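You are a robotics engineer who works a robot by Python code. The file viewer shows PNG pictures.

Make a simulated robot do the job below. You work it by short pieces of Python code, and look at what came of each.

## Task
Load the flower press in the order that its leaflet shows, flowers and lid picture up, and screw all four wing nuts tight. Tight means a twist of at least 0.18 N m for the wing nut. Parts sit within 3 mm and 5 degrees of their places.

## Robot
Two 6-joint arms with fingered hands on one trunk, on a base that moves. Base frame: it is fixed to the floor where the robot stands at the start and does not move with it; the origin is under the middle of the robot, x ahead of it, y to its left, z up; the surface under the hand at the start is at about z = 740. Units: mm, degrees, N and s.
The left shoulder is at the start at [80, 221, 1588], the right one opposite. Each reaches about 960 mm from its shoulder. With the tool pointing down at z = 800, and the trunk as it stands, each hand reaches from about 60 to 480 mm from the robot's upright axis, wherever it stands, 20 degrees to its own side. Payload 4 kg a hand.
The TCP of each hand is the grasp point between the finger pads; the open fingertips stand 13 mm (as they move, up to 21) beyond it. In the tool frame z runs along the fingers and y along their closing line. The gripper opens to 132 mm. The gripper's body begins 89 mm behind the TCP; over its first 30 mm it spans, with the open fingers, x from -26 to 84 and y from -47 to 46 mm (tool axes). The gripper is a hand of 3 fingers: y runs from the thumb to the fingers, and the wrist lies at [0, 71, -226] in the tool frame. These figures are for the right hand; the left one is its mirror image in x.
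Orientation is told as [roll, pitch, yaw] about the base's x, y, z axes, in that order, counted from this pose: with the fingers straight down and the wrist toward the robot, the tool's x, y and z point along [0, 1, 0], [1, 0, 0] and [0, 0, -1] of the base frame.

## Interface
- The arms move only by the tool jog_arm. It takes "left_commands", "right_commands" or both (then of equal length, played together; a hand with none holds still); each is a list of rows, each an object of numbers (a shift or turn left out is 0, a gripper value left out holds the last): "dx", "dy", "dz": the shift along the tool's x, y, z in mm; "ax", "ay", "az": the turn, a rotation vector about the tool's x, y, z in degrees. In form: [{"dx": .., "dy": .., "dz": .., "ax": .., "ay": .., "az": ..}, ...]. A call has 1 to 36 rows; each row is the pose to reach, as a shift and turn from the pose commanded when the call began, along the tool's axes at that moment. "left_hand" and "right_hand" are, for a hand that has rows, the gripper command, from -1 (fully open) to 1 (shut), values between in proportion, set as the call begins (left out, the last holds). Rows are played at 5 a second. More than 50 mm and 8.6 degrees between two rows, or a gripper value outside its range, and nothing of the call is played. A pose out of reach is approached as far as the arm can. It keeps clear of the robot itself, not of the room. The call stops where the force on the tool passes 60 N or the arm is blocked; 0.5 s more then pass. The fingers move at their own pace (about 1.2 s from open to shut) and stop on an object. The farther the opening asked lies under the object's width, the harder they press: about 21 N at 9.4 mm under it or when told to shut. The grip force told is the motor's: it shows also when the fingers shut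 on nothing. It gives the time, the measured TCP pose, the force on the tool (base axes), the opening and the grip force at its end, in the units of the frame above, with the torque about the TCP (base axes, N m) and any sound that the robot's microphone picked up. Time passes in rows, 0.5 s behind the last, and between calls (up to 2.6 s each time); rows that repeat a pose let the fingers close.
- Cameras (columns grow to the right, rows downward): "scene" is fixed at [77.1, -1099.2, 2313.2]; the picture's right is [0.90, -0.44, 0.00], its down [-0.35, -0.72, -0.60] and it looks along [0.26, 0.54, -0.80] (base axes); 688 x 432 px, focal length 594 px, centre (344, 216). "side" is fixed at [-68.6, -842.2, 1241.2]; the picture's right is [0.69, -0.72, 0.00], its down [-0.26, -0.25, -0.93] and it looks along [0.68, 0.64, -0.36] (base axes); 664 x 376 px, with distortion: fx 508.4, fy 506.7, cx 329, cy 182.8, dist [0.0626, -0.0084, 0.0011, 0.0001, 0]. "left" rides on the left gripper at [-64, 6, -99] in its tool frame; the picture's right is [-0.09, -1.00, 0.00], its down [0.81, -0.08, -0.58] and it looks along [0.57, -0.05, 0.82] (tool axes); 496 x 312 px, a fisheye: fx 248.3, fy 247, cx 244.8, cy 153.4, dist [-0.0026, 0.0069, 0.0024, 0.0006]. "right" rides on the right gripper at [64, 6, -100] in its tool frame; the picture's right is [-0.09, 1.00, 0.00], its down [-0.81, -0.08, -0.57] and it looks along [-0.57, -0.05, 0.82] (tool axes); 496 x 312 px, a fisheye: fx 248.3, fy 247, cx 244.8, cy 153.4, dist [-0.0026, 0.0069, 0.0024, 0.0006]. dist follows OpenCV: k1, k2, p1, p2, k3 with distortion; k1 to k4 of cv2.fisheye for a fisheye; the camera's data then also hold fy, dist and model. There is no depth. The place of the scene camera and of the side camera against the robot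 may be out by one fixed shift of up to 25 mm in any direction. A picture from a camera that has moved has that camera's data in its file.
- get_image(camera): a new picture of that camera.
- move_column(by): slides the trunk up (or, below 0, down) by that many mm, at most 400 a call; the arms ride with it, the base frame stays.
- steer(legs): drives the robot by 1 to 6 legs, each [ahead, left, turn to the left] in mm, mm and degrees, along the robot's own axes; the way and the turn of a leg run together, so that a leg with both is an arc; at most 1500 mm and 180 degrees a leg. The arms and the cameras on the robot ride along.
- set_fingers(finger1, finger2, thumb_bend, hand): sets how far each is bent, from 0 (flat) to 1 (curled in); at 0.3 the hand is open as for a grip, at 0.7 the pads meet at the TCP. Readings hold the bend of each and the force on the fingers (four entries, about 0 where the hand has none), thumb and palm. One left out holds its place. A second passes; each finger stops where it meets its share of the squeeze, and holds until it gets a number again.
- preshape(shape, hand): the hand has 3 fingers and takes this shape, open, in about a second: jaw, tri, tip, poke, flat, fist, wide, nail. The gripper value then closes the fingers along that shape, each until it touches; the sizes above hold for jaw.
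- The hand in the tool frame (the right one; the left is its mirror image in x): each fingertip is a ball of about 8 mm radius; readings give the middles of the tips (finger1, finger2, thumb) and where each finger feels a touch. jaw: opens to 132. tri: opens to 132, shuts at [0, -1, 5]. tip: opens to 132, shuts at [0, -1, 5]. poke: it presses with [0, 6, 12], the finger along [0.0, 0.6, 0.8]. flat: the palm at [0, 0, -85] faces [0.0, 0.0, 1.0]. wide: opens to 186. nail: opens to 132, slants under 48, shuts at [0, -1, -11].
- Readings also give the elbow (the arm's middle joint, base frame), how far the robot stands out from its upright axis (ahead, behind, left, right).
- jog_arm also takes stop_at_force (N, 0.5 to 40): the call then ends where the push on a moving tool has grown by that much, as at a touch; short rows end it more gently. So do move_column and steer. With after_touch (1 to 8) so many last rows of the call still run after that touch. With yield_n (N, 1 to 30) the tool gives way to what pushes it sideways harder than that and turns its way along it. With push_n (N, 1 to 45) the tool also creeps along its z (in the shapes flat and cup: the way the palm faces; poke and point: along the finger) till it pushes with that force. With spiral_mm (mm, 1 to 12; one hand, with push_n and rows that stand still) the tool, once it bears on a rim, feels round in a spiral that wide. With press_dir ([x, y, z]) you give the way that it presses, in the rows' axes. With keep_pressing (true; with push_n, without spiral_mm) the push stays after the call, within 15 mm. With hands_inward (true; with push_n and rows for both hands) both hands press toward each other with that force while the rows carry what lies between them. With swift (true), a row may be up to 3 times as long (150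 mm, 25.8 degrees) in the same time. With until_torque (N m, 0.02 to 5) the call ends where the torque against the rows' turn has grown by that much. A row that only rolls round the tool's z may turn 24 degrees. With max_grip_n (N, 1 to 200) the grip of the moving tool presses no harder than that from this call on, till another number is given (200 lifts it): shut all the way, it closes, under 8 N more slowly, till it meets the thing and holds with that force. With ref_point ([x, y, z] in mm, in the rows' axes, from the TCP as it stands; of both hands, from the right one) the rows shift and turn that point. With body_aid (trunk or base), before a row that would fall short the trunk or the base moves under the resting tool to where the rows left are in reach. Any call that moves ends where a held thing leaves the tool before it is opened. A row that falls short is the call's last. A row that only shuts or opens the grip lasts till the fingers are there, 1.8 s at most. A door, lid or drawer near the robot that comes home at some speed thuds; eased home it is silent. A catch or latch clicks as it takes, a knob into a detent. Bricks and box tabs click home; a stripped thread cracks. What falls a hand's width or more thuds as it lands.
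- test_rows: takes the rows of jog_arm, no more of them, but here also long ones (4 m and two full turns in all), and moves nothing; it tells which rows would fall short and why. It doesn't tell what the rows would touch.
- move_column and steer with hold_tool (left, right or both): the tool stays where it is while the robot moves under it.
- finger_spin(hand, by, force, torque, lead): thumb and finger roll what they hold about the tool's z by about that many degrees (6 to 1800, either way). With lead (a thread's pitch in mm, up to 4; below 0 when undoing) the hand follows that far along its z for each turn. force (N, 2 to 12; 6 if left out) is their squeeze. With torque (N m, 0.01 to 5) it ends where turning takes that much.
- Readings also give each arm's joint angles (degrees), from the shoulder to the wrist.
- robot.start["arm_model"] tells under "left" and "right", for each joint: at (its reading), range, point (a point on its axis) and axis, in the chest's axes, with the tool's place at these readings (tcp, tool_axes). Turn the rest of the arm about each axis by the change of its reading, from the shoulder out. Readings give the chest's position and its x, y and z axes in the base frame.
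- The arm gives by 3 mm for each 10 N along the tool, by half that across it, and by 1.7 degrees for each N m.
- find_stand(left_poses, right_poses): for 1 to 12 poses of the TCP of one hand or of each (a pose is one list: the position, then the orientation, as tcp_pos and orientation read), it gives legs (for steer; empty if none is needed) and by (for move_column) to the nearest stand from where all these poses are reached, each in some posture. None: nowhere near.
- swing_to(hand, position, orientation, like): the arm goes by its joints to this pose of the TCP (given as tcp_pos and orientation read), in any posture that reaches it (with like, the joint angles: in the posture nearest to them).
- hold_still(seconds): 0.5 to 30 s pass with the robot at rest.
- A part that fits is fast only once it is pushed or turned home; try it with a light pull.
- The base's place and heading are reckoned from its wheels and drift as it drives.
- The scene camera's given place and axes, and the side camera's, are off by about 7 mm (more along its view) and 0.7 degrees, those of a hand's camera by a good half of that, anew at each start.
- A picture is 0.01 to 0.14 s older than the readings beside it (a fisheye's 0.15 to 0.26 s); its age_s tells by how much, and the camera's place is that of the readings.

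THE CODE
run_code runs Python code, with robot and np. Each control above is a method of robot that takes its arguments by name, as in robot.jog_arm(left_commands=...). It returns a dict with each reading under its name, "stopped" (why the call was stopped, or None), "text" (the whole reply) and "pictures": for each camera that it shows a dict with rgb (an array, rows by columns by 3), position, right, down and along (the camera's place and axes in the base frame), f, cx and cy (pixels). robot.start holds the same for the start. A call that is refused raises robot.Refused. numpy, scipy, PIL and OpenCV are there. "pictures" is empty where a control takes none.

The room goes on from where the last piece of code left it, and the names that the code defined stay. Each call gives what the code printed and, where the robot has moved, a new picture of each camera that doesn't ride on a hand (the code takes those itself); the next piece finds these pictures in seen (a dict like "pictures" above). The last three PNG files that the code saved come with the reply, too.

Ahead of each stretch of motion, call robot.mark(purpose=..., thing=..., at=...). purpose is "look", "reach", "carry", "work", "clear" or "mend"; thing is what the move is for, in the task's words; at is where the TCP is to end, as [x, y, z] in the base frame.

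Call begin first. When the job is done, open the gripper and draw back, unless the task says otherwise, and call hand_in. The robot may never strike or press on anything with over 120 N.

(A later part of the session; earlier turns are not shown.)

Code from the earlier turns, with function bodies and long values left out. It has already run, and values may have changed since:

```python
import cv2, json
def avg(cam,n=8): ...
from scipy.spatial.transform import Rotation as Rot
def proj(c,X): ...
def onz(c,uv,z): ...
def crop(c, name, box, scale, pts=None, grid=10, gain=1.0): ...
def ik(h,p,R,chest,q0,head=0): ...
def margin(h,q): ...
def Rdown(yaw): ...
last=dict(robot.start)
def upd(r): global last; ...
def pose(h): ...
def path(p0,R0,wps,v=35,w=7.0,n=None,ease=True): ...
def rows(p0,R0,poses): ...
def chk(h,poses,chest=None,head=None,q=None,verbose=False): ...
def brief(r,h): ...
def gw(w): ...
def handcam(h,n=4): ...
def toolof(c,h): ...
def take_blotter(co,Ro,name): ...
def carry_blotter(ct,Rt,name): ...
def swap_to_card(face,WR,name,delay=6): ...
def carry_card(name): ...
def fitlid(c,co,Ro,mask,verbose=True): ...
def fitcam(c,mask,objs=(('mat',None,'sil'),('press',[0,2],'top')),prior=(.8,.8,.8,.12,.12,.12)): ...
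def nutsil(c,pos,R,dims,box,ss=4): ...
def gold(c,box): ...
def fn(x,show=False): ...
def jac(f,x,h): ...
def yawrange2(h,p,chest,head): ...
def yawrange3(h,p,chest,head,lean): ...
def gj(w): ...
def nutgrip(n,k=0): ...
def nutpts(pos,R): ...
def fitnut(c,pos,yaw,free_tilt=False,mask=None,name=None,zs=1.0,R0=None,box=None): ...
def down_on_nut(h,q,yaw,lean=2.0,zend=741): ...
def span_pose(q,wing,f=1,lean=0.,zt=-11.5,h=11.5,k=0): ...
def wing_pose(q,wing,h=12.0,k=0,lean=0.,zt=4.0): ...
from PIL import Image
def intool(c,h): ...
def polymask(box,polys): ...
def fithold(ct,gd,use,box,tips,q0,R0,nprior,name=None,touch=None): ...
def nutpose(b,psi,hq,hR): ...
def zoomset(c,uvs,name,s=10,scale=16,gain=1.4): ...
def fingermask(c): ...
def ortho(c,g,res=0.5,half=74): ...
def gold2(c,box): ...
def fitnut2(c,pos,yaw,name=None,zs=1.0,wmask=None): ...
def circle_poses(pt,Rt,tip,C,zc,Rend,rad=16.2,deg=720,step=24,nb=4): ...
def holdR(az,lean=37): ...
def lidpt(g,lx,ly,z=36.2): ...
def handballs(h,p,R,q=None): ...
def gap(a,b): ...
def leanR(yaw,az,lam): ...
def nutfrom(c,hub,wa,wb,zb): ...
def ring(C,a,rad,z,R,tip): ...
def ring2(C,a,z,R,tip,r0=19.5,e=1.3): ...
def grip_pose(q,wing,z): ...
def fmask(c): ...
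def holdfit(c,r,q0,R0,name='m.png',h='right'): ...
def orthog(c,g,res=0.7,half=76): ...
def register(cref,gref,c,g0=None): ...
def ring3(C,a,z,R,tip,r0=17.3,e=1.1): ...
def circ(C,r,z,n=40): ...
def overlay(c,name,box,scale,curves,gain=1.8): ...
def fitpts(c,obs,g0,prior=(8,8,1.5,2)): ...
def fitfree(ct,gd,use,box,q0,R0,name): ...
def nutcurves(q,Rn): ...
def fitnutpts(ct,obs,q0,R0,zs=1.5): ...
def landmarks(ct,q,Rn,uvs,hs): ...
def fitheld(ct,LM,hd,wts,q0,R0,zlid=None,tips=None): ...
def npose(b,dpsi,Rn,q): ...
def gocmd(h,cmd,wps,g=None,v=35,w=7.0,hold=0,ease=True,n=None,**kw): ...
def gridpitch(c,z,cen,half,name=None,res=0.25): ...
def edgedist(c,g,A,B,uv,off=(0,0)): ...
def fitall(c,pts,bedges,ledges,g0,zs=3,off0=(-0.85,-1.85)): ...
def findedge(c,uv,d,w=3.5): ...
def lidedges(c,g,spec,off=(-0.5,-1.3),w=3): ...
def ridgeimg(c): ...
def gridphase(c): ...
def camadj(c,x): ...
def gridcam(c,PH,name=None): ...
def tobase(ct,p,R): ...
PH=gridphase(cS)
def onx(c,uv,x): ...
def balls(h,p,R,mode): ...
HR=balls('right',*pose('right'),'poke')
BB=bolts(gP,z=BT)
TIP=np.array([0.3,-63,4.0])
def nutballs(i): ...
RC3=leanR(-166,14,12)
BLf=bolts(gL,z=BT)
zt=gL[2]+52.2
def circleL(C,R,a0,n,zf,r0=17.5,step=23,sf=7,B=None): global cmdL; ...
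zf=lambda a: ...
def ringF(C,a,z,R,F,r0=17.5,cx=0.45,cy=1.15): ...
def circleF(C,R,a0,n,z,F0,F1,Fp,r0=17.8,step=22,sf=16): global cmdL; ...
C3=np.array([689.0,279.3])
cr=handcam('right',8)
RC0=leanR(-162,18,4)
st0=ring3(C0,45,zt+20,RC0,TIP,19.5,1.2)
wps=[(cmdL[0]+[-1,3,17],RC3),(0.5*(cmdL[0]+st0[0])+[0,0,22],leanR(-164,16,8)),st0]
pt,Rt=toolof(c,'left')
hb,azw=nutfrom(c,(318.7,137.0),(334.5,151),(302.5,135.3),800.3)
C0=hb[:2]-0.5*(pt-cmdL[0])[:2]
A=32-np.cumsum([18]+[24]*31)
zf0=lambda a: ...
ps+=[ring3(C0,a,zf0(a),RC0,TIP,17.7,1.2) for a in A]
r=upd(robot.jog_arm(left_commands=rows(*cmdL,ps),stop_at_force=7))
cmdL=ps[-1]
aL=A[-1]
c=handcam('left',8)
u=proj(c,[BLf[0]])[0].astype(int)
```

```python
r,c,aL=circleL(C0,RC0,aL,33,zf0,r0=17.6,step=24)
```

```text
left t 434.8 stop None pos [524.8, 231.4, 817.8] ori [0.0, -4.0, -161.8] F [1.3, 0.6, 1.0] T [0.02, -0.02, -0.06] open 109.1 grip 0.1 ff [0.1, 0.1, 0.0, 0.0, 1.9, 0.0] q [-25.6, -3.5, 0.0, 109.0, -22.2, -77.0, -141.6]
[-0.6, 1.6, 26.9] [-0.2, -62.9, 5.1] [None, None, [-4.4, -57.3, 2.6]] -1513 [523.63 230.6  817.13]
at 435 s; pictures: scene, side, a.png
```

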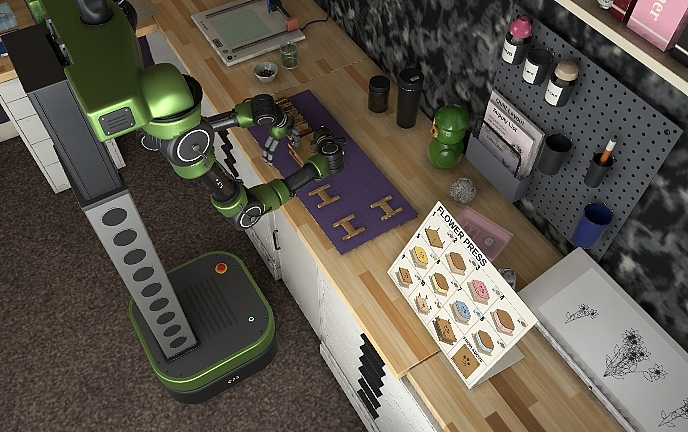

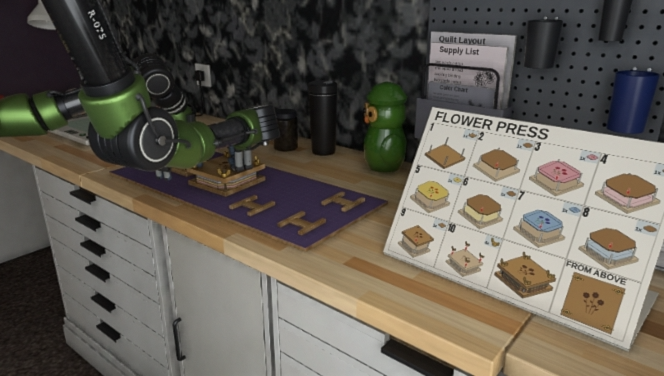

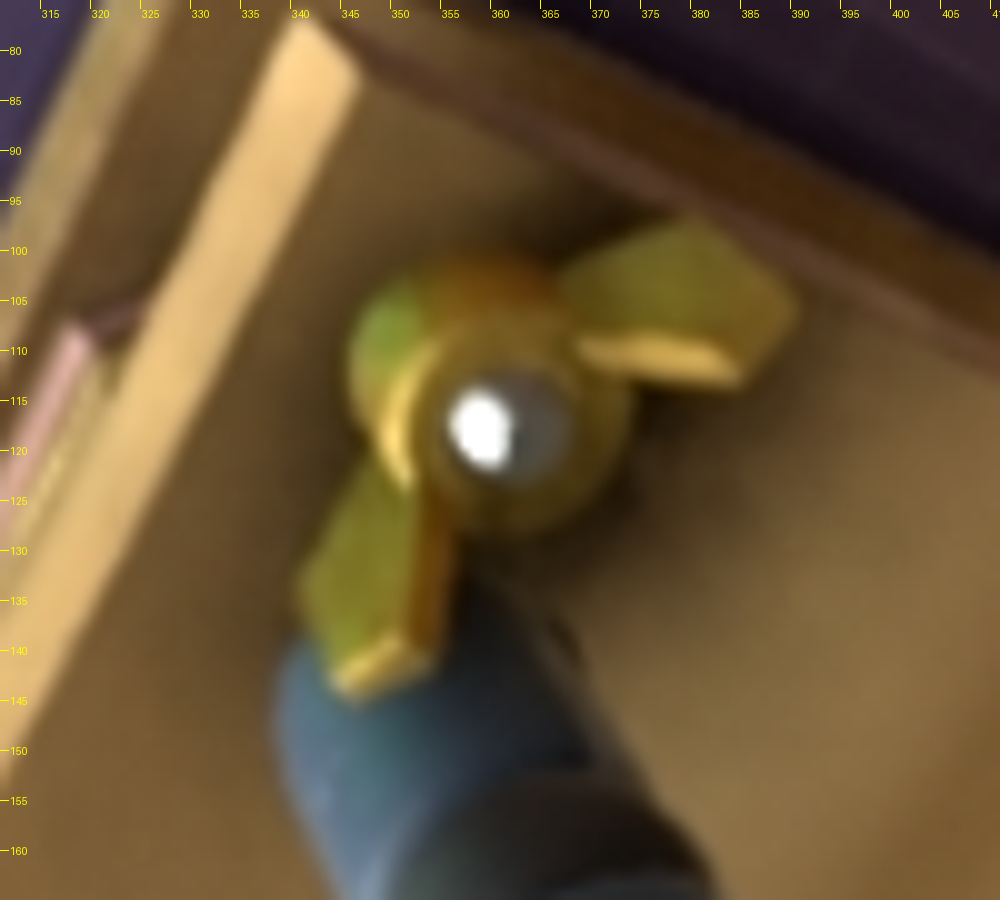

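```python
zf0=lambda a: zt-3.8
r,c,aL=circleL(C0,RC0,aL,19,zf0,r0=17.4,step=23)
```

```text
left t 440.7 stop None pos [504.8, 233.3, 817.2] ori [0.3, -3.9, -162.5] F [1.3, -4.3, 0.8] T [-0.05, -0.04, -0.29] open 108.1 grip 0.0 ff [0.1, 0.1, 0.0, 0.0, 4.4, 0.1] q [-26.1, -6.6, 0.0, 112.1, -22.1, -76.8, -141.5]
[0.4, 1.3, 25.7] [0.5, -60.0, 5.2] [None, None, [-5.1, -67.1, 9.0]] -1942 [503.98 235.93 816.93]
at 441 s; pictures: scene, side, a.png
```

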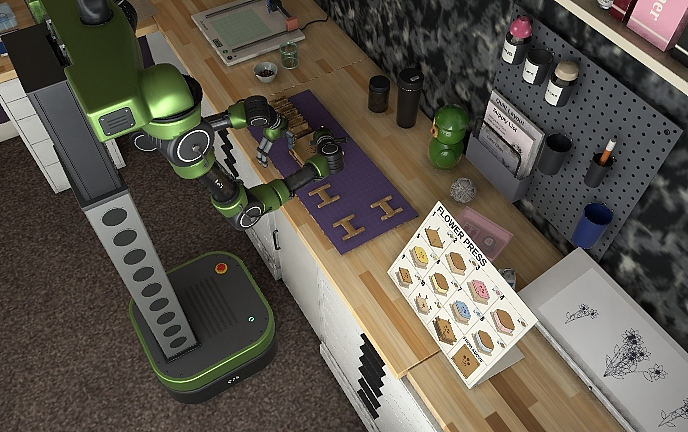

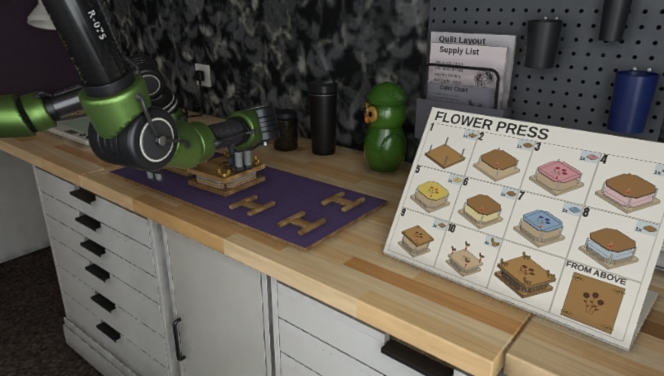

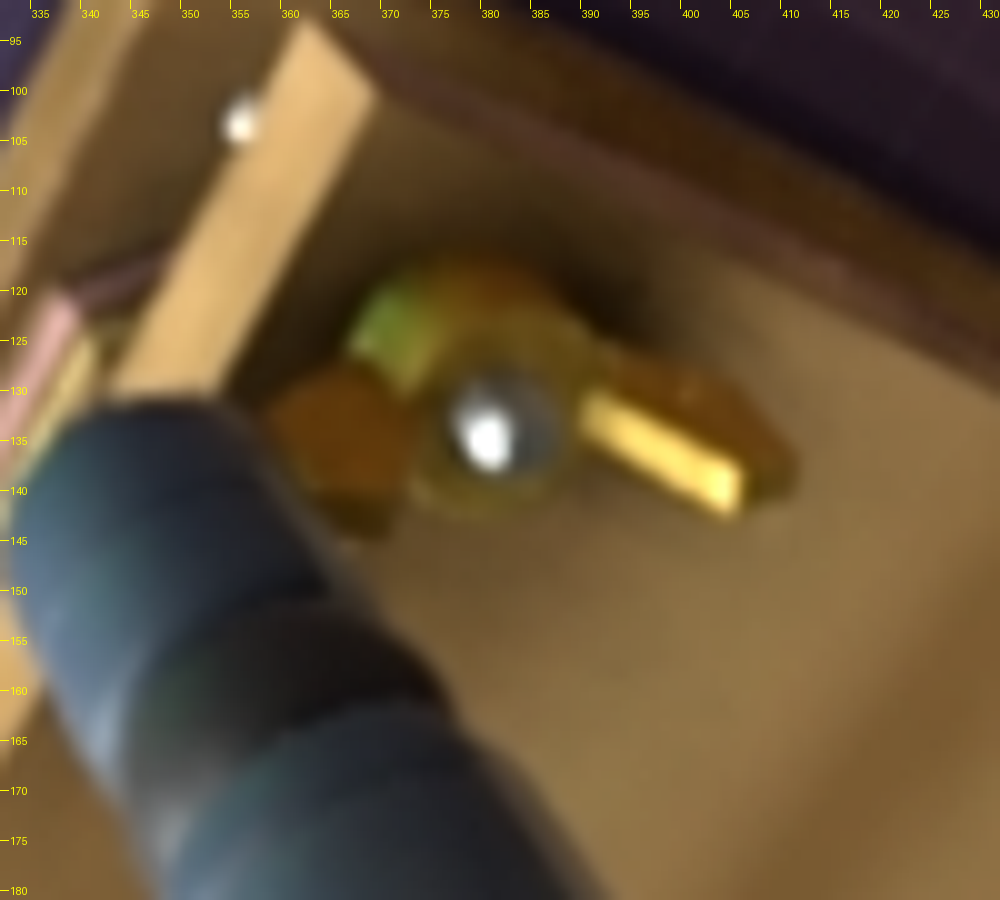

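```python
chest=np.array(last['chest position']); print(chest)
AXI=np.array([-6,-0.5,16.0])
def gpose(B,yaw,ax=AXI,zb=795.5,lam=0):
    R_=leanR(yaw,yaw+180,lam); return np.r_[B[:2],zb]-R_@ax,R_
def yawrange(h,B,ch,y0,q0,lam=0,mm=3):
    out=[]
    for sg in(-1,1):
        q_,e=ik(h,*gpose(B,y0,lam=lam),ch,q0,4.6); y=y0
        if e>1 or margin(h,q_)<mm: return None
        while abs(y-y0)<360:
            q2,e=ik(h,*gpose(B,y+5*sg,lam=lam),ch,q_,4.6)
            if e>1 or margin(h,q2)<mm or np.abs(q2-q_).max()>14 or q2[3]<14: break
            q_=q2; y+=5*sg
        out.append(y)
    return out
for dz in (0,40,80,110,140,170,200):
    ch=chest+[0,0,dz]
    print(dz,'L B0',yawrange('left',BB[0],ch,-140,np.array([-20,0,0,100,-20,-80,-130.])),'L B3',yawrange('left',BB[3],ch,-140,np.array([-13,17,0,80,-10,-80,-130.])),
      'R B1',yawrange('right',BB[1],ch,-95,np.array([-25,10,0,85,30,-75,120.])),'R B2',yawrange('right',BB[2],ch,-100,np.array([-20,30,0,60,30,-70,120.])),
      'R hold',round(ik('right',*pose('right'),ch,np.array(last['right_joint angles']),4.6)[1],1))
```

```text
[  78.7  113.2 1369.2]
0 L B0 [-180, -85] L B3 [-175, -60] R B1 [-140, -40] R B2 [-145, -35] R hold 0.0
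40 L B0 [-180, -75] L B3 [-175, -45] R B1 [-140, -30] R B2 [-145, -55] R hold 0.0
80 L B0 [-180, -65] L B3 [-175, -75] R B1 [-140, -5] R B2 [-145, -75] R hold 0.0
110 L B0 [-180, -45] L B3 [-180, -95] R B1 [-140, 200] R B2 [-145, -95] R hold 0.0
140 L B0 [-180, 160] L B3 [-180, -115] R B1 [-140, -20] R B2 None R hold 0.0
170 L B0 [-180, -20] L B3 [-180, -140] R B1 [-140, -45] R B2 None R hold 23.1
200 L B0 [-185, -75] L B3 None R B1 [-140, -75] R B2 None R hold 44.4
at 441 s; pictures: none, as the robot has not moved
```

```python
for lam in (7,11):
  for dz in (0,30,60,90,120):
    ch=chest+[0,0,dz]
    print(lam,dz,'L B0',yawrange('left',BB[0],ch,-140,np.array([-20,0,0,100,-20,-80,-130.]),lam),'L B3',yawrange('left',BB[3],ch,-140,np.array([-13,17,0,80,-10,-80,-130.]),lam),
      'R B1',yawrange('right',BB[1],ch,-95,np.array([-25,10,0,85,30,-75,120.]),lam),'R B2',yawrange('right',BB[2],ch,-100,np.array([-20,30,0,60,30,-70,120.]),lam))
```

```text
7 0 L B0 [-180, -85] L B3 [-175, -55] R B1 [-135, -35] R B2 [-140, 195]
7 30 L B0 [-180, -75] L B3 [-175, -35] R B1 [-135, -25] R B2 [-145, -25]
7 60 L B0 [-180, -65] L B3 [-175, 165] R B1 [-140, -10] R B2 [-145, -55]
7 90 L B0 [-180, -50] L B3 [-175, -55] R B1 [-140, 15] R B2 [-145, -85]
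7 120 L B0 [-180, 160] L B3 [-175, -95] R B1 [-140, 200] R B2 None
11 0 L B0 [-175, -80] L B3 [-175, -55] R B1 [-135, -35] R B2 [-140, 10]
11 30 L B0 [-175, -70] L B3 [-175, -35] R B1 [-135, -20] R B2 [-140, 195]
11 60 L B0 [-180, -55] L B3 [-175, 160] R B1 [-135, -5] R B2 [-145, -40]
11 90 L B0 [-180, -40] L B3 [-175, 165] R B1 [-140, 200] R B2 [-145, -90]
11 120 L B0 [-180, 160] L B3 [-175, -80] R B1 [-140, 200] R B2 None
at 441 s; pictures: none, as the robot has not moved
```

```python
C0g=np.array([577.6,266.6])
hov=gpose(C0g,-87); hov=(hov[0]+[0,0,22],hov[1])
robot.mark(purpose='reach',thing='near left wing nut, to tighten it',at=[round(v) for v in hov[0]-[0,0,22]])
p0,R0=cmdL
wps=[(p0+[-1,-3,16],R0),(p0+[25,12,26],leanR(-140,40,2)),(hov[0]+[-12,-2,6],Rdown(-102)),hov]
ps=path(p0,R0,wps,v=25,w=8); chk('left',ps); print([round(gap(balls('left',*p_,60),HR)) for p_ in ps])
print([round(gap(balls('left',*gpose(C0g,y),40),HR)) for y in range(-85,-185,-15)],[round(gap(balls('left',*gpose(BB[3],y),40),HR)) for y in range(-60,-185,-15)])
# first row clears the wing before the fingers start to close
r=upd(robot.jog_arm(left_commands=rows(p0,R0,ps[:3]))); 
r=upd(robot.jog_arm(left_commands=rows(*ps[2],ps[3:]+ps[-1:]),left_hand=gw(40))); brief(r,'left'); cmdL=ps[-1]; print(r['right_ft_force'],r['left_fingertips'])
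c=handcam('left',10); pt,Rt=toolof(c,'left'); print(pt,cmdL[0])
u=proj(c,[np.r_[C0g,806]])[0].astype(int); crop(c,'a.png',(u[0]-45,u[1]-40,u[0]+45,u[1]+40),11,gain=1.5,grid=5,pts=proj(c,[np.r_[C0g,802.5]]))
```

```text
left 13 rows; margin 1.6 err 0.0 max step 5.6 end [ -22.   15.   89.  -41. -113.  -83.]
[70, 72, 72, 72, 71, 69, 67, 57, 49, 39, 31, 26, 24]
[25, 34, 43, 43, 43, 43, 43] [14, 23, 18, 8, 9, 5, 12, 26, 41]
left t 444.9 stop None pos [583.8, 267.3, 831.7] ori [-0.1, -0.1, -87.0] F [-0.4, -0.3, -0.3] T [0.0, 0.0, 0.03] open 40.5 grip 0.0 ff [0.0, 0.1, 0.0, 0.0, 0.0, 0.0] q [-22.6, 14.1, 0.0, 89.6, -40.9, -113.8, -83.0]
[-0.4, 1.3, 25.3] [[-11.5, 28.1, 4.8], [11.7, 27.9, 5.4], [0.2, -28.9, 4.2]]
[583.14 267.6  831.79] [583.62 266.41 833.5 ]
at 445 s; pictures: scene, side, a.png
```

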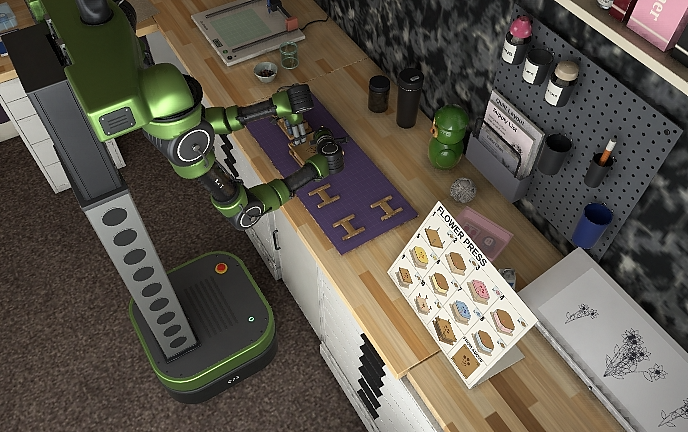

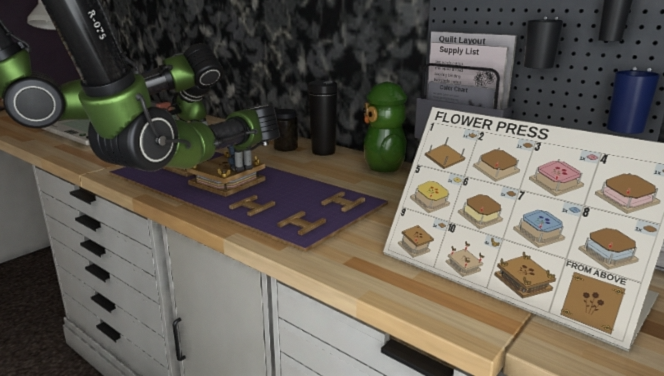

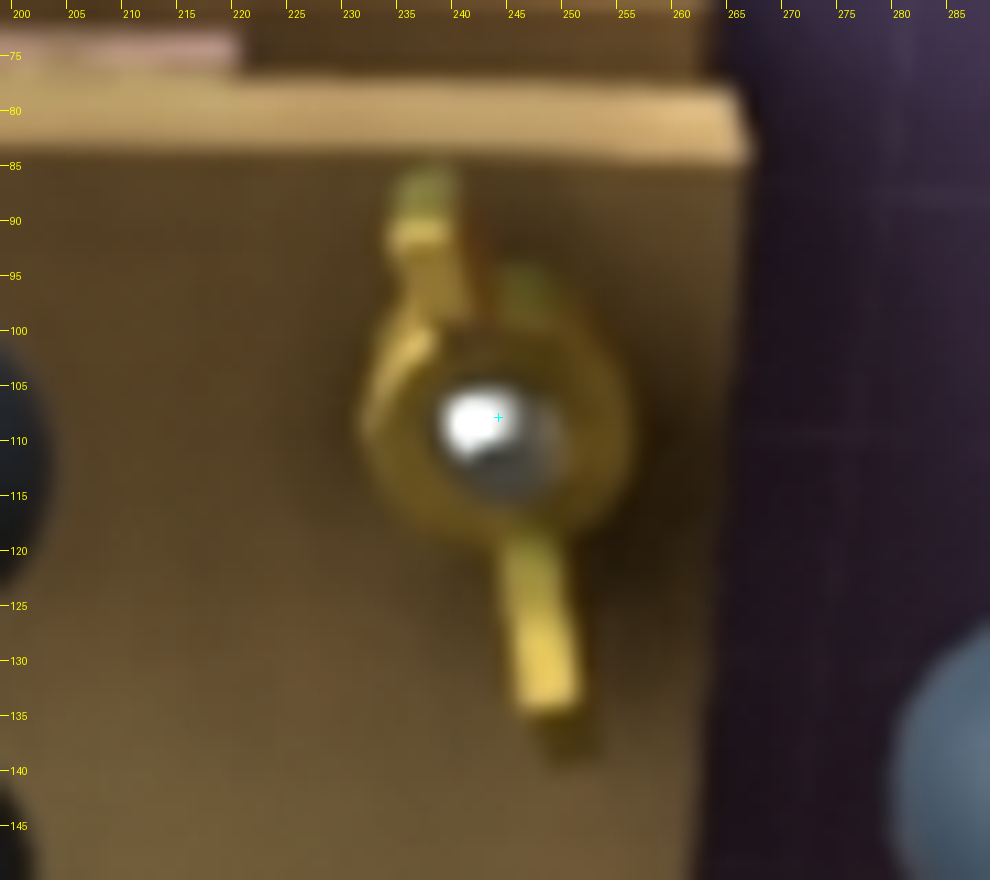

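```python
cg=gridcam(c,PH,'b.png',rs=0.15); d=cg['position']-c['position']; print(d)
for z in (806.5,807.5): print(z,onz(cg,(245,112.5),z)[0], [np.linalg.norm(onz(cg,(244.3,109.0),z-k)[0][:2]-onz(cg,(245,112.5),z)[0][:2]).round(2) for k in (2,3,4,5,6)])
hb,azw=nutfrom(cg,(244.3,109.0),(249.6,136.5),(237,91),796)
X=onz(cg,(245,112.5),807.3)[0]; ptg,Rtg=toolof(cg,'left'); print('bolt top in tool',Rtg.T@(X-ptg),ptg)
```

```text
gridcam [ 0.52  1.62  1.69 -0.12  0.04 -0.14] 900 mad 0.21
[0.52 1.62 1.69]
806.5 [579.83 268.46 806.5 ] [np.float64(1.43), np.float64(1.0), np.float64(0.61), np.float64(0.42), np.float64(0.63)]
807.5 [579.36 268.39 807.5 ] [np.float64(1.41), np.float64(0.98), np.float64(0.6), np.float64(0.42), np.float64(0.64)]
hub [579.4  267.98 802.6 ] wings mid [579.16 267.56 811.2 ] span 30.0 az 22.2
bolt top in tool [-4.12  0.14 26.12] [583.61 268.84 833.41]
at 445 s; pictures: b.png
```

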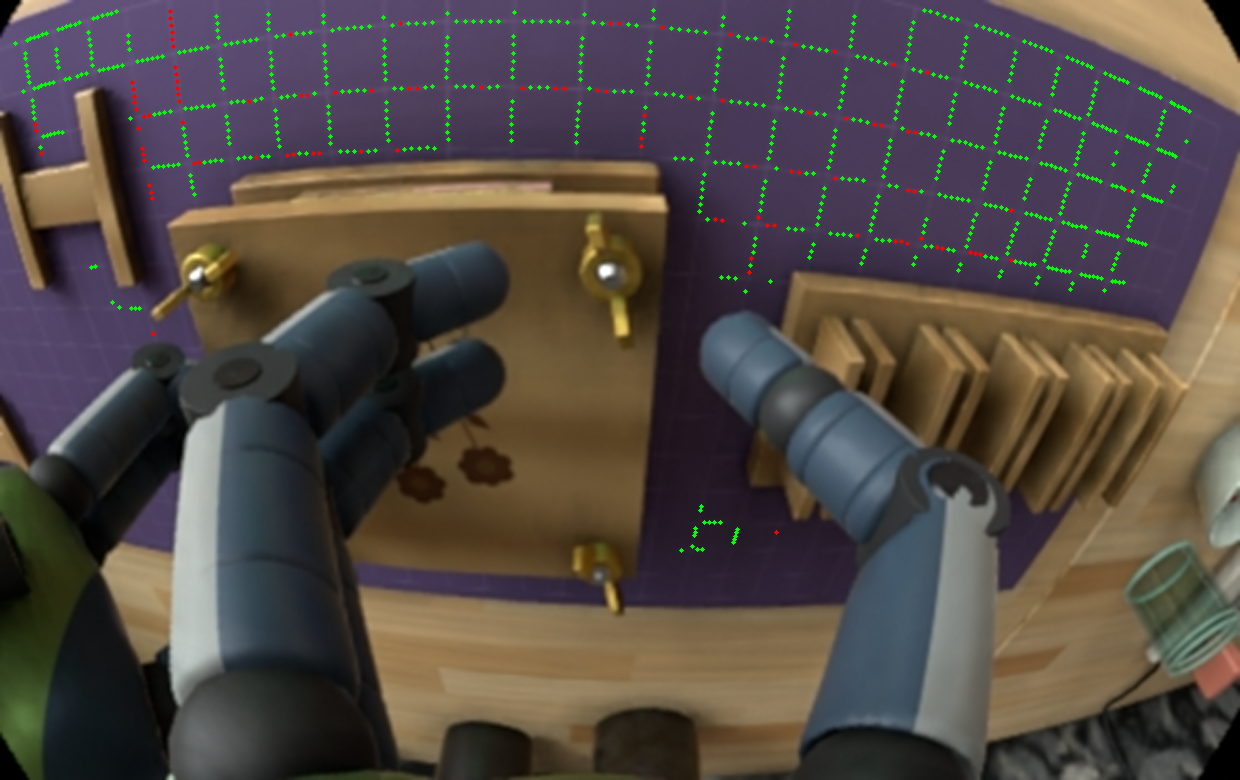

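```python
p0,R0=cmdL
pg=p0+R0@np.array([1.9,0.6,22.4])
robot.mark(purpose='reach',thing='near left wing nut, to tighten it',at=[round(v) for v in pg])
r,cmdL=gocmd('left',cmdL,[(pg,R0)],g=gw(22),v=8)
r=upd(robot.jog_arm(left_commands=[{}]*2,left_hand=gw(1))); brief(r,'left'); print(r['right_ft_force'],r['left_fingertips'],r.get('left_touch'))
c=handcam('left',8); crop(c,'a.png',(195,85,295,180),10,gain=1.8,grid=5)
cr=handcam('right',4); cs=avg('side',8); crop(cs,'b.png',(170,135,220,185),18,gain=2.2,grid=5)
```

```text
left t 446.6 stop None pos [586.6, 266.7, 810.6] ori [-0.1, -0.1, -87.1] F [-0.4, 0.8, 0.4] T [0.0, -0.04, 0.0] open 22.0 grip 0.0 ff [0.4, 0.2, 0.1, 0.0, 0.0, 0.1] q [-22.6, 14.2, 0.0, 85.7, -39.9, -110.9, -80.3]
left t 448.5 stop None pos [585.0, 268.1, 810.0] ori [-0.2, -0.1, -87.0] F [-0.5, 2.4, 2.1] T [-0.04, 0.07, -0.01] open 6.6 grip 20.9 ff [11.7, 4.7, 0.0, 0.0, 18.1, 0.1] q [-22.6, 14.1, 0.0, 86.0, -39.9, -111.0, -80.5]
[-0.4, 0.2, 25.0] [[-12.2, 9.7, 4.8], [11.8, 0.7, 1.7], [-0.1, -10.8, 2.1]] [[-9.6, 4.6, 6.5], [9.0, -4.8, 2.1], [0.0, -7.3, 4.5]]
at 449 s; pictures: scene, side, a.png, b.png
```

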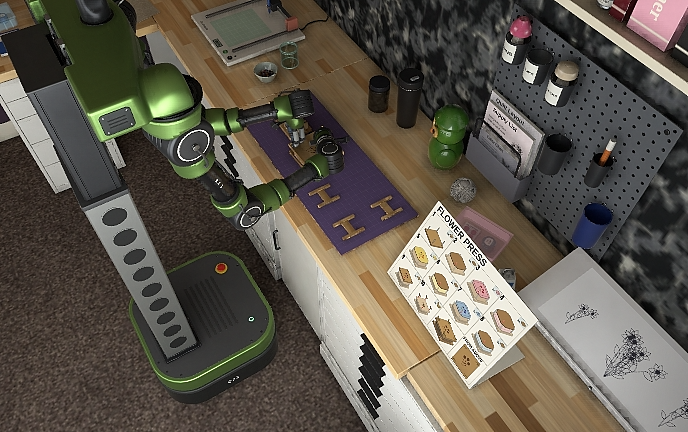

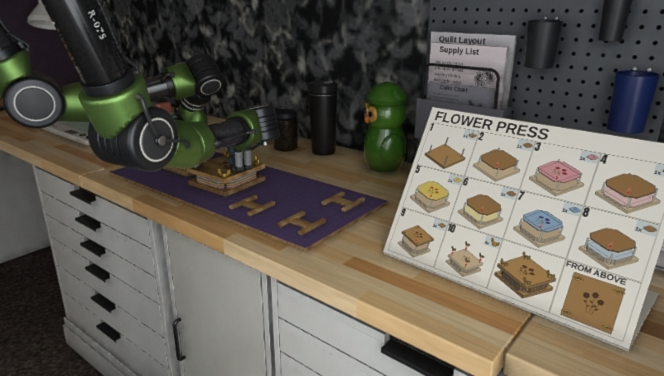

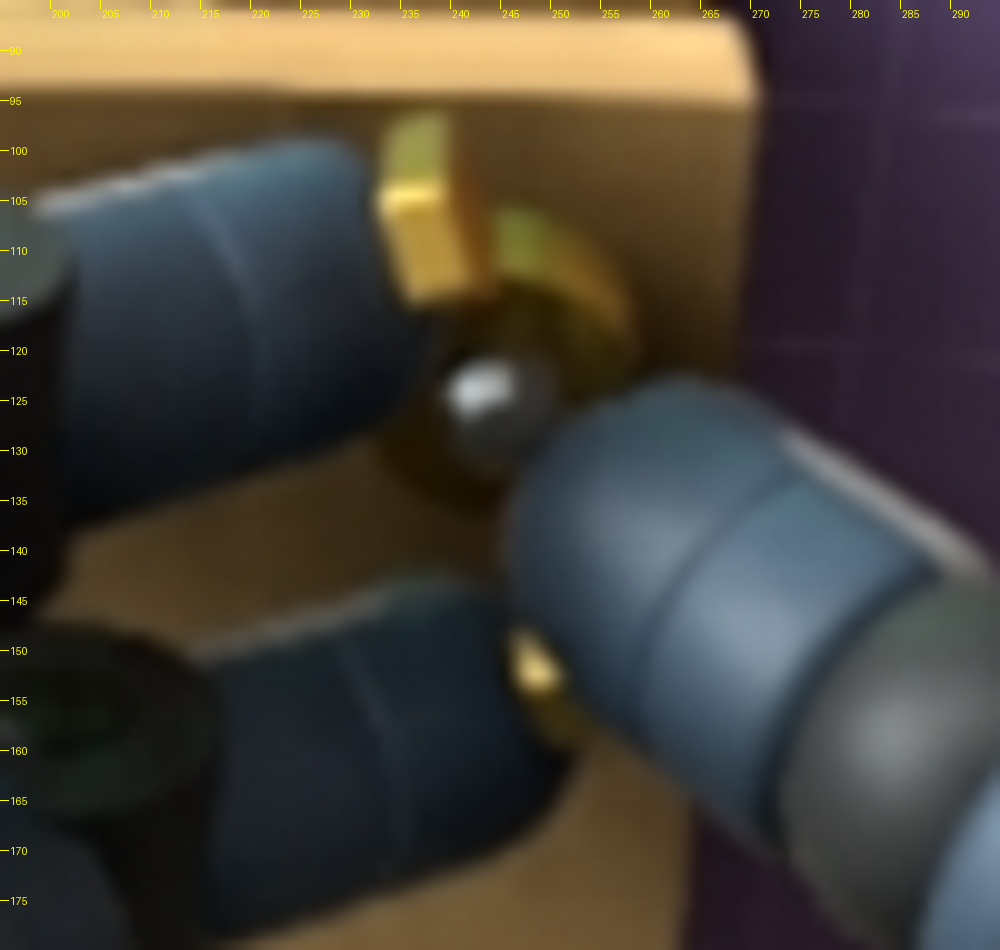

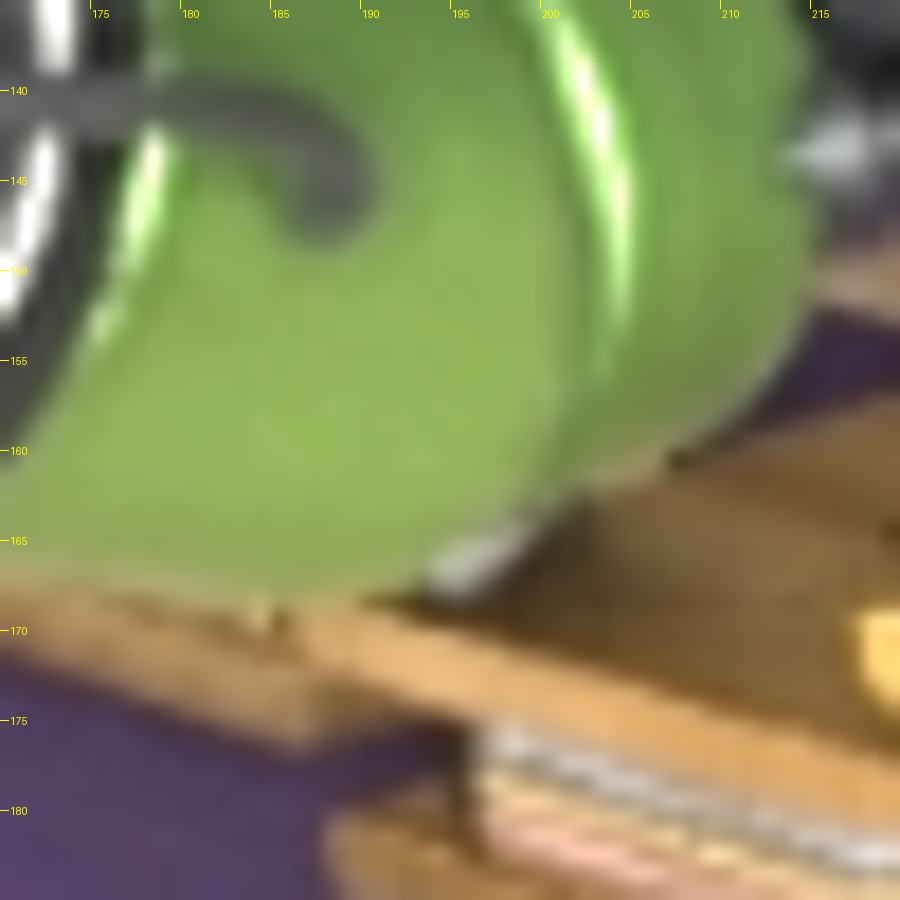

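```python
ct=intool(c,'left'); ax=onz(ct,(244.8,128.3),3.7)[0]; print(ax)
def turnrows(dang,axp,step=8.3,shift=(0,0,0)):
    n=int(np.ceil(abs(dang)/step))+1; w=np.ones(n); w[0]=0.5; w[-1]=0.5; A=np.cumsum(w)/w.sum()*dang
    out=[]
    for k,a in enumerate(A):
        Rr=Rot.from_euler('z',a,degrees=True).as_matrix(); d=np.array([axp[0],axp[1],0])-Rr@np.array([axp[0],axp[1],0])+np.array(shift)*min(1,(k+1)/2)
        out.append(dict(dx=float(d[0]),dy=float(d[1]),dz=float(d[2]),az=float(a)))
    return out
robot.mark(purpose='work',thing='tighten the near left wing nut',at=[579,261,810])
r=upd(robot.jog_arm(left_commands=turnrows(92,ax,shift=(0,-0.6,0))+[],until_torque=0.3)); brief(r,'left'); print(r['right_ft_force'],r['right_wrist_torque'],r['left_fingertips'],r.get('left_touch'))
c=handcam('left',8); crop(c,'a.png',(195,85,295,180),10,gain=1.8,grid=5)
```

```text
[-5.96  0.51  3.7 ]
left t 451.8 stop None pos [579.2, 261.7, 811.3] ori [0.0, -0.1, -178.8] F [-2.1, 4.0, -1.1] T [0.1, 0.09, 0.11] open 5.3 grip 21.6 ff [14.2, 5.6, 0.1, 0.0, 16.7, 0.0] q [-17.2, -0.3, 0.0, 103.8, -9.5, -64.8, -165.5]
[-0.4, 0.3, 25.2] [-0.65, 0.18, 0.0] [[-12.1, 9.2, 4.3], [12.2, -0.5, 1.8], [0.1, -10.9, 3.2]] [[-11.4, 6.2, 7.5], [9.4, -4.6, 1.8], [1.3, -6.7, 2.7]]
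at 452 s; pictures: scene, side, a.png
```

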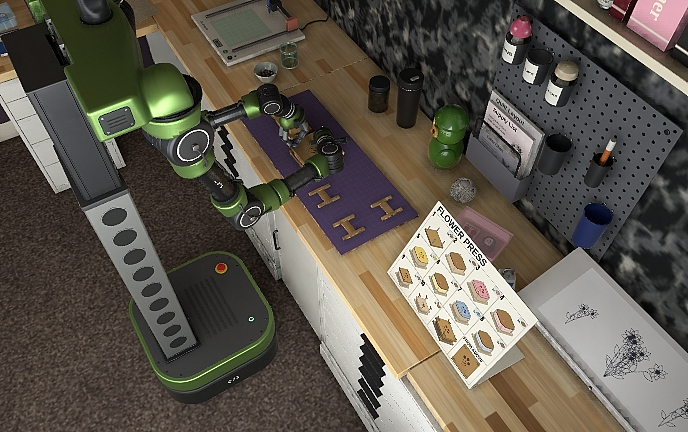

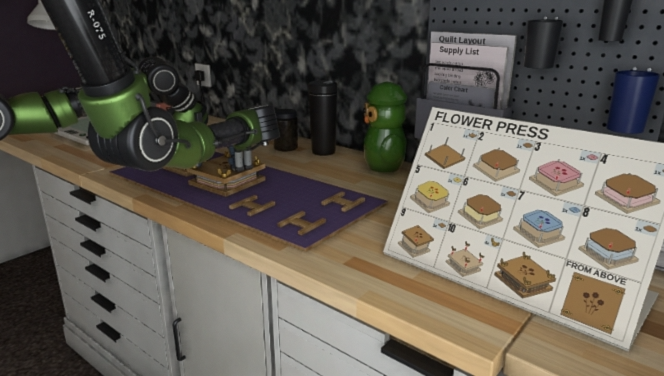

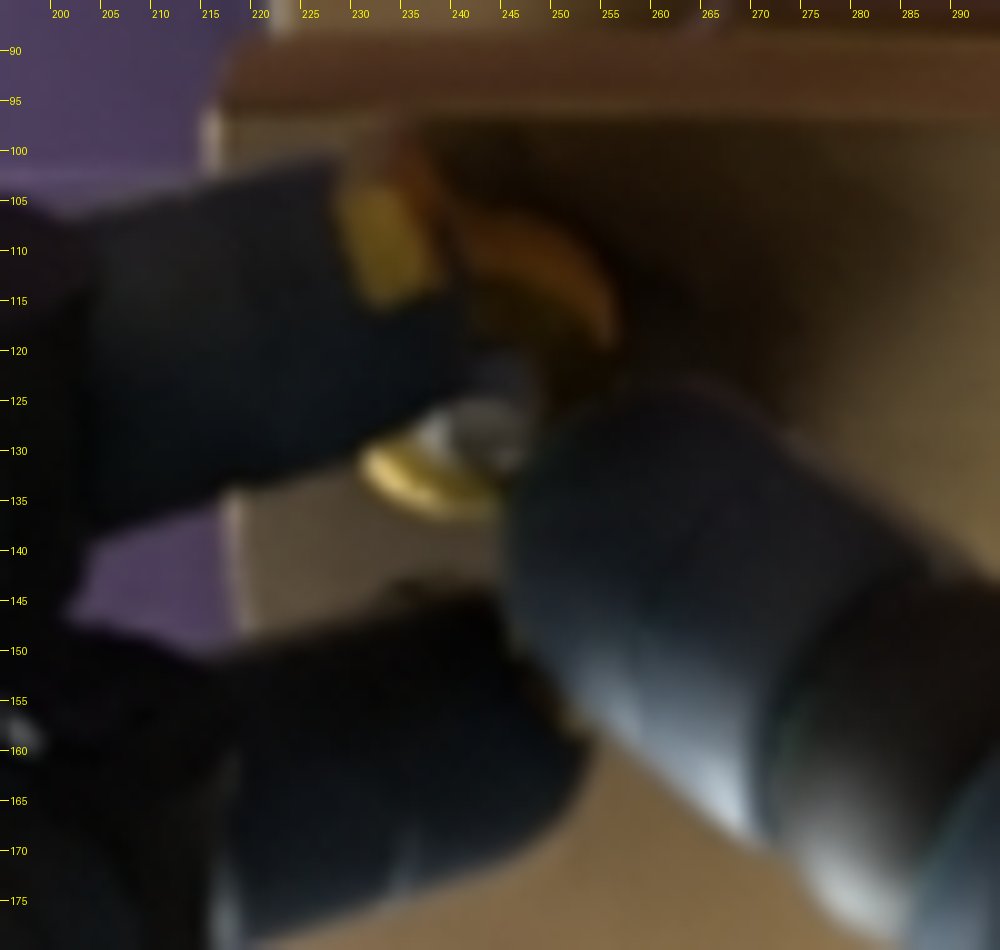

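```python
def gposeL(B,yaw,ax,zb,lam,rel):
    R_=leanR(yaw,yaw+rel,lam); return np.r_[B[:2],zb]-R_@ax,R_
def yawrange2(h,B,ch,y0,q0,lam,rel,mm=2.5,ax=AXI):
    out=[]
    for sg in(-1,1):
        q_,e=ik(h,*gposeL(B,y0,ax,795,lam,rel),ch,q0,4.6); y=y0
        if e>1 or margin(h,q_)<mm: return (0,0)
        while abs(y-y0)<200:
            q2,e=ik(h,*gposeL(B,y+5*sg,ax,795,lam,rel),ch,q_,4.6)
            if e>1 or margin(h,q2)<mm or np.abs(q2-q_).max()>14 or q2[3]<18: break
            q_=q2; y+=5*sg
        out.append(y)
    return tuple(out)
BB=BB+[2.5,0,0]
cfg=[('left',0,-140,[-20,0,0,100,-20,-80,-130.]),('left',3,-140,[-13,17,0,80,-10,-80,-130.]),('right',1,-95,[-25,10,0,85,30,-75,120.]),('right',2,-100,[-20,30,0,60,30,-70,120.])]
for dz in (0,40,80):
    for lam,rel in [(0,0),(10,-90),(10,-135),(10,180),(10,135),(10,90)]:
        print(dz,lam,rel,[ (lambda t:'%s B%d %d..%d (%d)'%(h[0],i,*t,t[1]-t[0]))(yawrange2(h,BB[i],chest+[0,0,dz],y0,np.array(q0),lam,rel)) for h,i,y0,q0 in cfg])
```

```text
0 0 0 ['l B0 -180..-85 (95)', 'l B3 -175..-55 (120)', 'r B1 -140..-40 (100)', 'r B2 -145..-40 (105)']
0 10 -90 ['l B0 -175..-80 (95)', 'l B3 -175..-55 (120)', 'r B1 -135..-35 (100)', 'r B2 -140..-10 (130)']
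0 10 -135 ['l B0 -175..-75 (100)', 'l B3 -175..-50 (125)', 'r B1 -135..-30 (105)', 'r B2 -140..35 (175)']
0 10 180 ['l B0 -180..-80 (100)', 'l B3 -175..-50 (125)', 'r B1 -135..-30 (105)', 'r B2 -140..100 (240)']
0 10 135 ['l B0 -180..-90 (90)', 'l B3 -175..-50 (125)', 'r B1 -140..-40 (100)', 'r B2 -145..-55 (90)']
0 10 90 ['l B0 -180..-95 (85)', 'l B3 -180..-70 (110)', 'r B1 -140..-45 (95)', 'r B2 -145..-75 (70)']
40 0 0 ['l B0 -180..-75 (105)', 'l B3 -175..-50 (125)', 'r B1 -140..-25 (115)', 'r B2 -145..-60 (85)']
40 10 -90 ['l B0 -175..-70 (105)', 'l B3 -175..-30 (145)', 'r B1 -135..-20 (115)', 'r B2 -140..-30 (110)']
40 10 -135 ['l B0 -175..-65 (110)', 'l B3 -175..60 (235)', 'r B1 -135..-15 (120)', 'r B2 -140..-10 (130)']
40 10 180 ['l B0 -180..-65 (115)', 'l B3 -175..60 (235)', 'r B1 -140..-15 (125)', 'r B2 -145..-20 (125)']
40 10 135 ['l B0 -180..-75 (105)', 'l B3 -180..60 (240)', 'r B1 -140..-25 (115)', 'r B2 -145..-85 (60)']
40 10 90 ['l B0 -185..-80 (105)', 'l B3 -180..-95 (85)', 'r B1 -145..-25 (120)', 'r B2 -150..-95 (55)']
80 0 0 ['l B0 -180..-60 (120)', 'l B3 -180..-80 (100)', 'r B1 -140..0 (140)', 'r B2 -145..-80 (65)']
80 10 -90 ['l B0 -175..-55 (120)', 'l B3 -175..-55 (120)', 'r B1 -135..0 (135)', 'r B2 -140..-50 (90)']
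80 10 -135 ['l B0 -175..-45 (130)', 'l B3 -175..-20 (155)', 'r B1 -135..10 (145)', 'r B2 -140..-40 (100)']
80 10 180 ['l B0 -180..-45 (135)', 'l B3 -175..60 (235)', 'r B1 -140..15 (155)', 'r B2 -145..-80 (65)']
80 10 135 ['l B0 -185..-55 (130)', 'l B3 -180..-105 (75)', 'r B1 -140..10 (150)', 'r B2 0..0 (0)']
80 10 90 ['l B0 -185..-60 (125)', 'l B3 -185..-115 (70)', 'r B1 -145..20 (165)', 'r B2 0..0 (0)']
at 452 s; pictures: none, as the robot has not moved
```

```python
for lam in (10,14):
  for dz in (20,40,60,80,90,100,110,120,130):
    print(lam,dz,[ (lambda t:'%s B%d %d..%d'%(h[0],i,*t))(yawrange2(h,BB[i],chest+[0,0,dz],y0,np.array(q0),lam,180)) for h,i,y0,q0 in cfg])
HR=balls('right',*pose('right'),'poke')
for i in (0,3):
    print('B%d'%i,[(y,round(gap(balls('left',*gposeL(BB[i],y,AXI,795,10,180),25),HR))) for y in range(-180,170,20)])
```

```text
10 20 ['l B0 -180..-75', 'l B3 -175..-40', 'r B1 -135..-25', 'r B2 -145..100']
10 40 ['l B0 -180..-65', 'l B3 -175..60', 'r B1 -140..-15', 'r B2 -145..-20']
10 60 ['l B0 -180..-55', 'l B3 -175..60', 'r B1 -140..-5', 'r B2 -145..-55']
10 80 ['l B0 -180..-45', 'l B3 -175..60', 'r B1 -140..15', 'r B2 -145..-80']
10 90 ['l B0 -180..-40', 'l B3 -175..60', 'r B1 -140..105', 'r B2 -145..-95']
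10 100 ['l B0 -180..-30', 'l B3 -175..-55', 'r B1 -140..105', 'r B2 0..0']
10 110 ['l B0 -180..60', 'l B3 -175..-75', 'r B1 -140..105', 'r B2 0..0']
10 120 ['l B0 -180..60', 'l B3 -175..-95', 'r B1 -140..105', 'r B2 0..0']
10 130 ['l B0 -180..60', 'l B3 -175..-110', 'r B1 -140..105', 'r B2 0..0']
14 20 ['l B0 -175..-70', 'l B3 -175..-35', 'r B1 -135..-20', 'r B2 -140..100']
14 40 ['l B0 -180..-60', 'l B3 -175..60', 'r B1 -135..-10', 'r B2 -140..100']
14 60 ['l B0 -180..-50', 'l B3 -175..60', 'r B1 -135..5', 'r B2 -145..100']
14 80 ['l B0 -180..-35', 'l B3 -175..60', 'r B1 -140..105', 'r B2 -145..-95']
14 90 ['l B0 -180..-20', 'l B3 -175..60', 'r B1 -140..105', 'r B2 0..0']
14 100 ['l B0 -180..60', 'l B3 -175..60', 'r B1 -140..105', 'r B2 0..0']
14 110 ['l B0 -180..60', 'l B3 -175..60', 'r B1 -140..105', 'r B2 0..0']
14 120 ['l B0 -180..60', 'l B3 -175..-75', 'r B1 -140..105', 'r B2 0..0']
14 130 ['l B0 -180..60', 'l B3 -175..-120', 'r B1 -140..105', 'r B2 0..0']
B0 [(-180, 36), (-160, 44), (-140, 53), (-120, 52), (-100, 44), (-80, 32), (-60, 30), (-40, 32), (-20, 35), (0, 23), (20, 13), (40, 12), (60, -2), (80, -2), (100, 16), (120, 23), (140, 14), (160, 22)]
B3 [(-180, 40), (-160, 27), (-140, 20), (-120, 25), (-100, 24), (-80, 34), (-60, 32), (-40, 21), (-20, 17), (0, 7), (20, 3), (40, 3), (60, 8), (80, 9), (100, 27), (120, 34), (140, 40), (160, 48)]
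at 452 s; pictures: none, as the robot has not moved
```

```python
q_=np.array(last['left_joint angles'])
chk('left',[gposeL(BB[0],y,AXI,795,10,180) for y in range(-178,20,14)],chest=chest+[0,0,120],verbose=True)
robot.mark(purpose='reach',thing='near left wing nut, new grip for the next stroke',at=[579,262,832])
p0,R0=pose('left')
r=upd(robot.jog_arm(left_commands=rows(p0,R0,[(p0+[0,0,d],R0) for d in (0.3,2,8,16,21)]),left_hand=gw(18))); brief(r,'left')
r=upd(robot.move_column(by=120,hold_tool='both')); brief(r,'left'); brief(r,'right'); print(r['chest position'],r['text'][-400:])
```

```text
[580. 262. 811.] [ -15.    7.   76.   -8.  -54. -165.] 0.0
    [582. 263. 811.] [ -16.    8.   75.  -16.  -57. -147.] 0.0
    [583. 264. 811.] [ -17.    9.   74.  -22.  -62. -131.] 0.0
    [584. 265. 811.] [ -17.   10.   73.  -27.  -67. -116.] 0.0
    [584. 267. 811.] [ -17.   11.   71.  -29.  -74. -103.] 0.0
    [584. 268. 811.] [-17.  12.  69. -30. -80. -90.] 0.0
    [584. 270. 811.] [-17.  13.  68. -30. -87. -78.] 0.0
    [583. 271. 811.] [-17.  14.  66. -28. -93. -66.] 0.0
    [582. 273. 811.] [-16.  15.  65. -24. -98. -54.] 0.0
    [581. 274. 811.] [ -15.   16.   64.  -20. -103.  -42.] 0.0
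    [580. 274. 811.] [ -15.   17.   63.  -14. -107.  -29.] 0.0
    [578. 275. 811.] [ -14.   17.   63.   -8. -109.  -15.] 0.0
    [577. 274. 811.] [ -13.   17.   63.   -1. -110.   -2.] 0.0
    [575. 274. 811.] [ -12.   16.   63.    6. -110.   12.] 0.0
    [574. 273. 811.] [ -11.   16.   64.   13. -108.   26.] 0.0
left 15 rows; margin 5.1 err 0.0 max step 28.0 end [ -11.   16.   64.   13. -108.   26.]
left t 454.8 stop None pos [579.9, 261.0, 830.8] ori [0.0, -0.1, -178.8] F [1.2, -0.5, -0.1] T [-0.02, 0.0, 0.0] open 19.3 grip 0.0 ff [0.1, 0.0, 0.0, 0.0, 0.0, 0.0] q [-17.3, 0.2, 0.0, 106.6, -9.3, -68.0, -166.0]
left t 457.5 stop None pos [579.7, 259.9, 831.2] ori [0.0, -0.1, -178.8] F [-0.5, 0.7, 0.3] T [0.0, -0.01, -0.01] open 19.3 grip 0.0 ff [0.1, 0.1, 0.0, 0.0, 0.1, 0.0] q [-17.3, 0.0, 0.0, 87.0, -11.6, -48.5, -161.7]
right t 457.5 stop None pos [653.7, 207.4, 809.1] ori [0.4, 36.0, -103.6] F [-5.1, -2.3, 26.6] T [-0.74, 0.24, -0.13] open 0.1 grip 0.0 ff [0.0, 0.0, 0.0, 0.0, 0.0, 0.0] q [-11.1, 20.3, 0.0, 40.6, 91.6, -57.2, 63.9]
[79.1, 114.1, 1486.9] ], [-11.6, 12.9, -22.5], [-0.4, 25.0, -14.8]]
right_joint angles: [-11.1, 20.3, 0.0, 40.6, 91.6, -57.2, 63.9]
right_elbow: [338.0, -54.6, 1148.5]
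trunk travel left (down, up): [-741.0, 99.0]
robot x, y, heading: [85.0, 113.4, 4.6]
stands out: [641.0, 290.0, 310.0, 305.0]
chest position: [79.1, 114.1, 1486.9]
chest axes: [[0.9965, 0.0838, 0.0005], [-0.0838, 0.9965, 0.0003], [-0.0004, -0.0004, 1.0]]
at 457 s; pictures: scene, side
```

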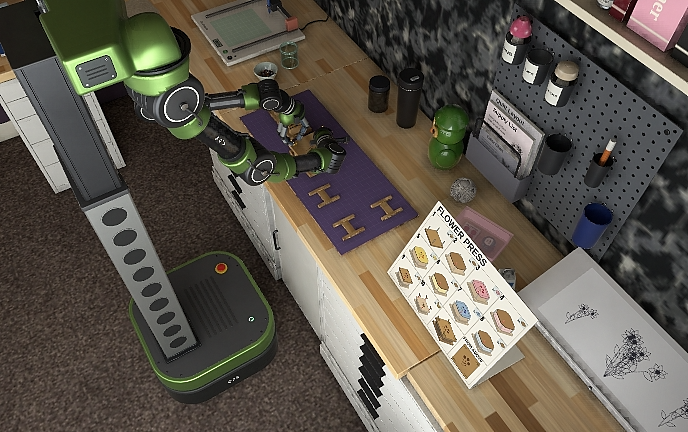

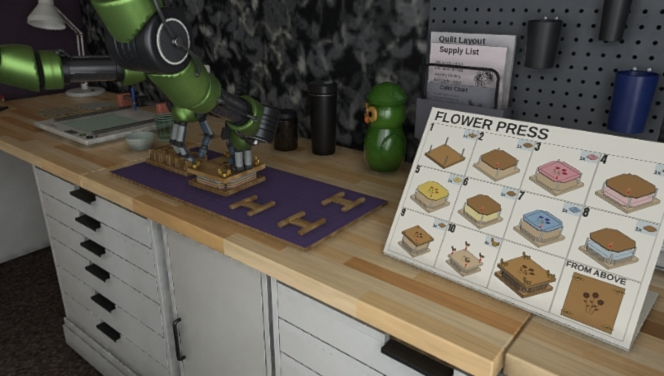

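```python
c=handcam('left',8); pt,Rt=toolof(c,'left')
cg=gridcam(c,PH,rs=0.15); ptg,Rtg=toolof(cg,'left'); print(pt,ptg)
u=proj(c,[np.r_[BB[0][:2],806]])[0].astype(int); crop(c,'a.png',(u[0]-45,u[1]-40,u[0]+45,u[1]+40),11,gain=1.6,grid=5)
Image.fromarray(cv2.resize(np.clip(np.asarray(c['rgb'],float)*1.5,0,255).astype(np.uint8),None,fx=2.5,fy=2.5,interpolation=cv2.INTER_CUBIC)).save('b.png')
```

```text
gridcam [ 1.66 -0.38  1.38  0.    0.02 -0.11] 504 mad 0.21
[578.81 260.34 830.42] [580.3  259.95 831.79]
at 457 s; pictures: a.png, b.png
```

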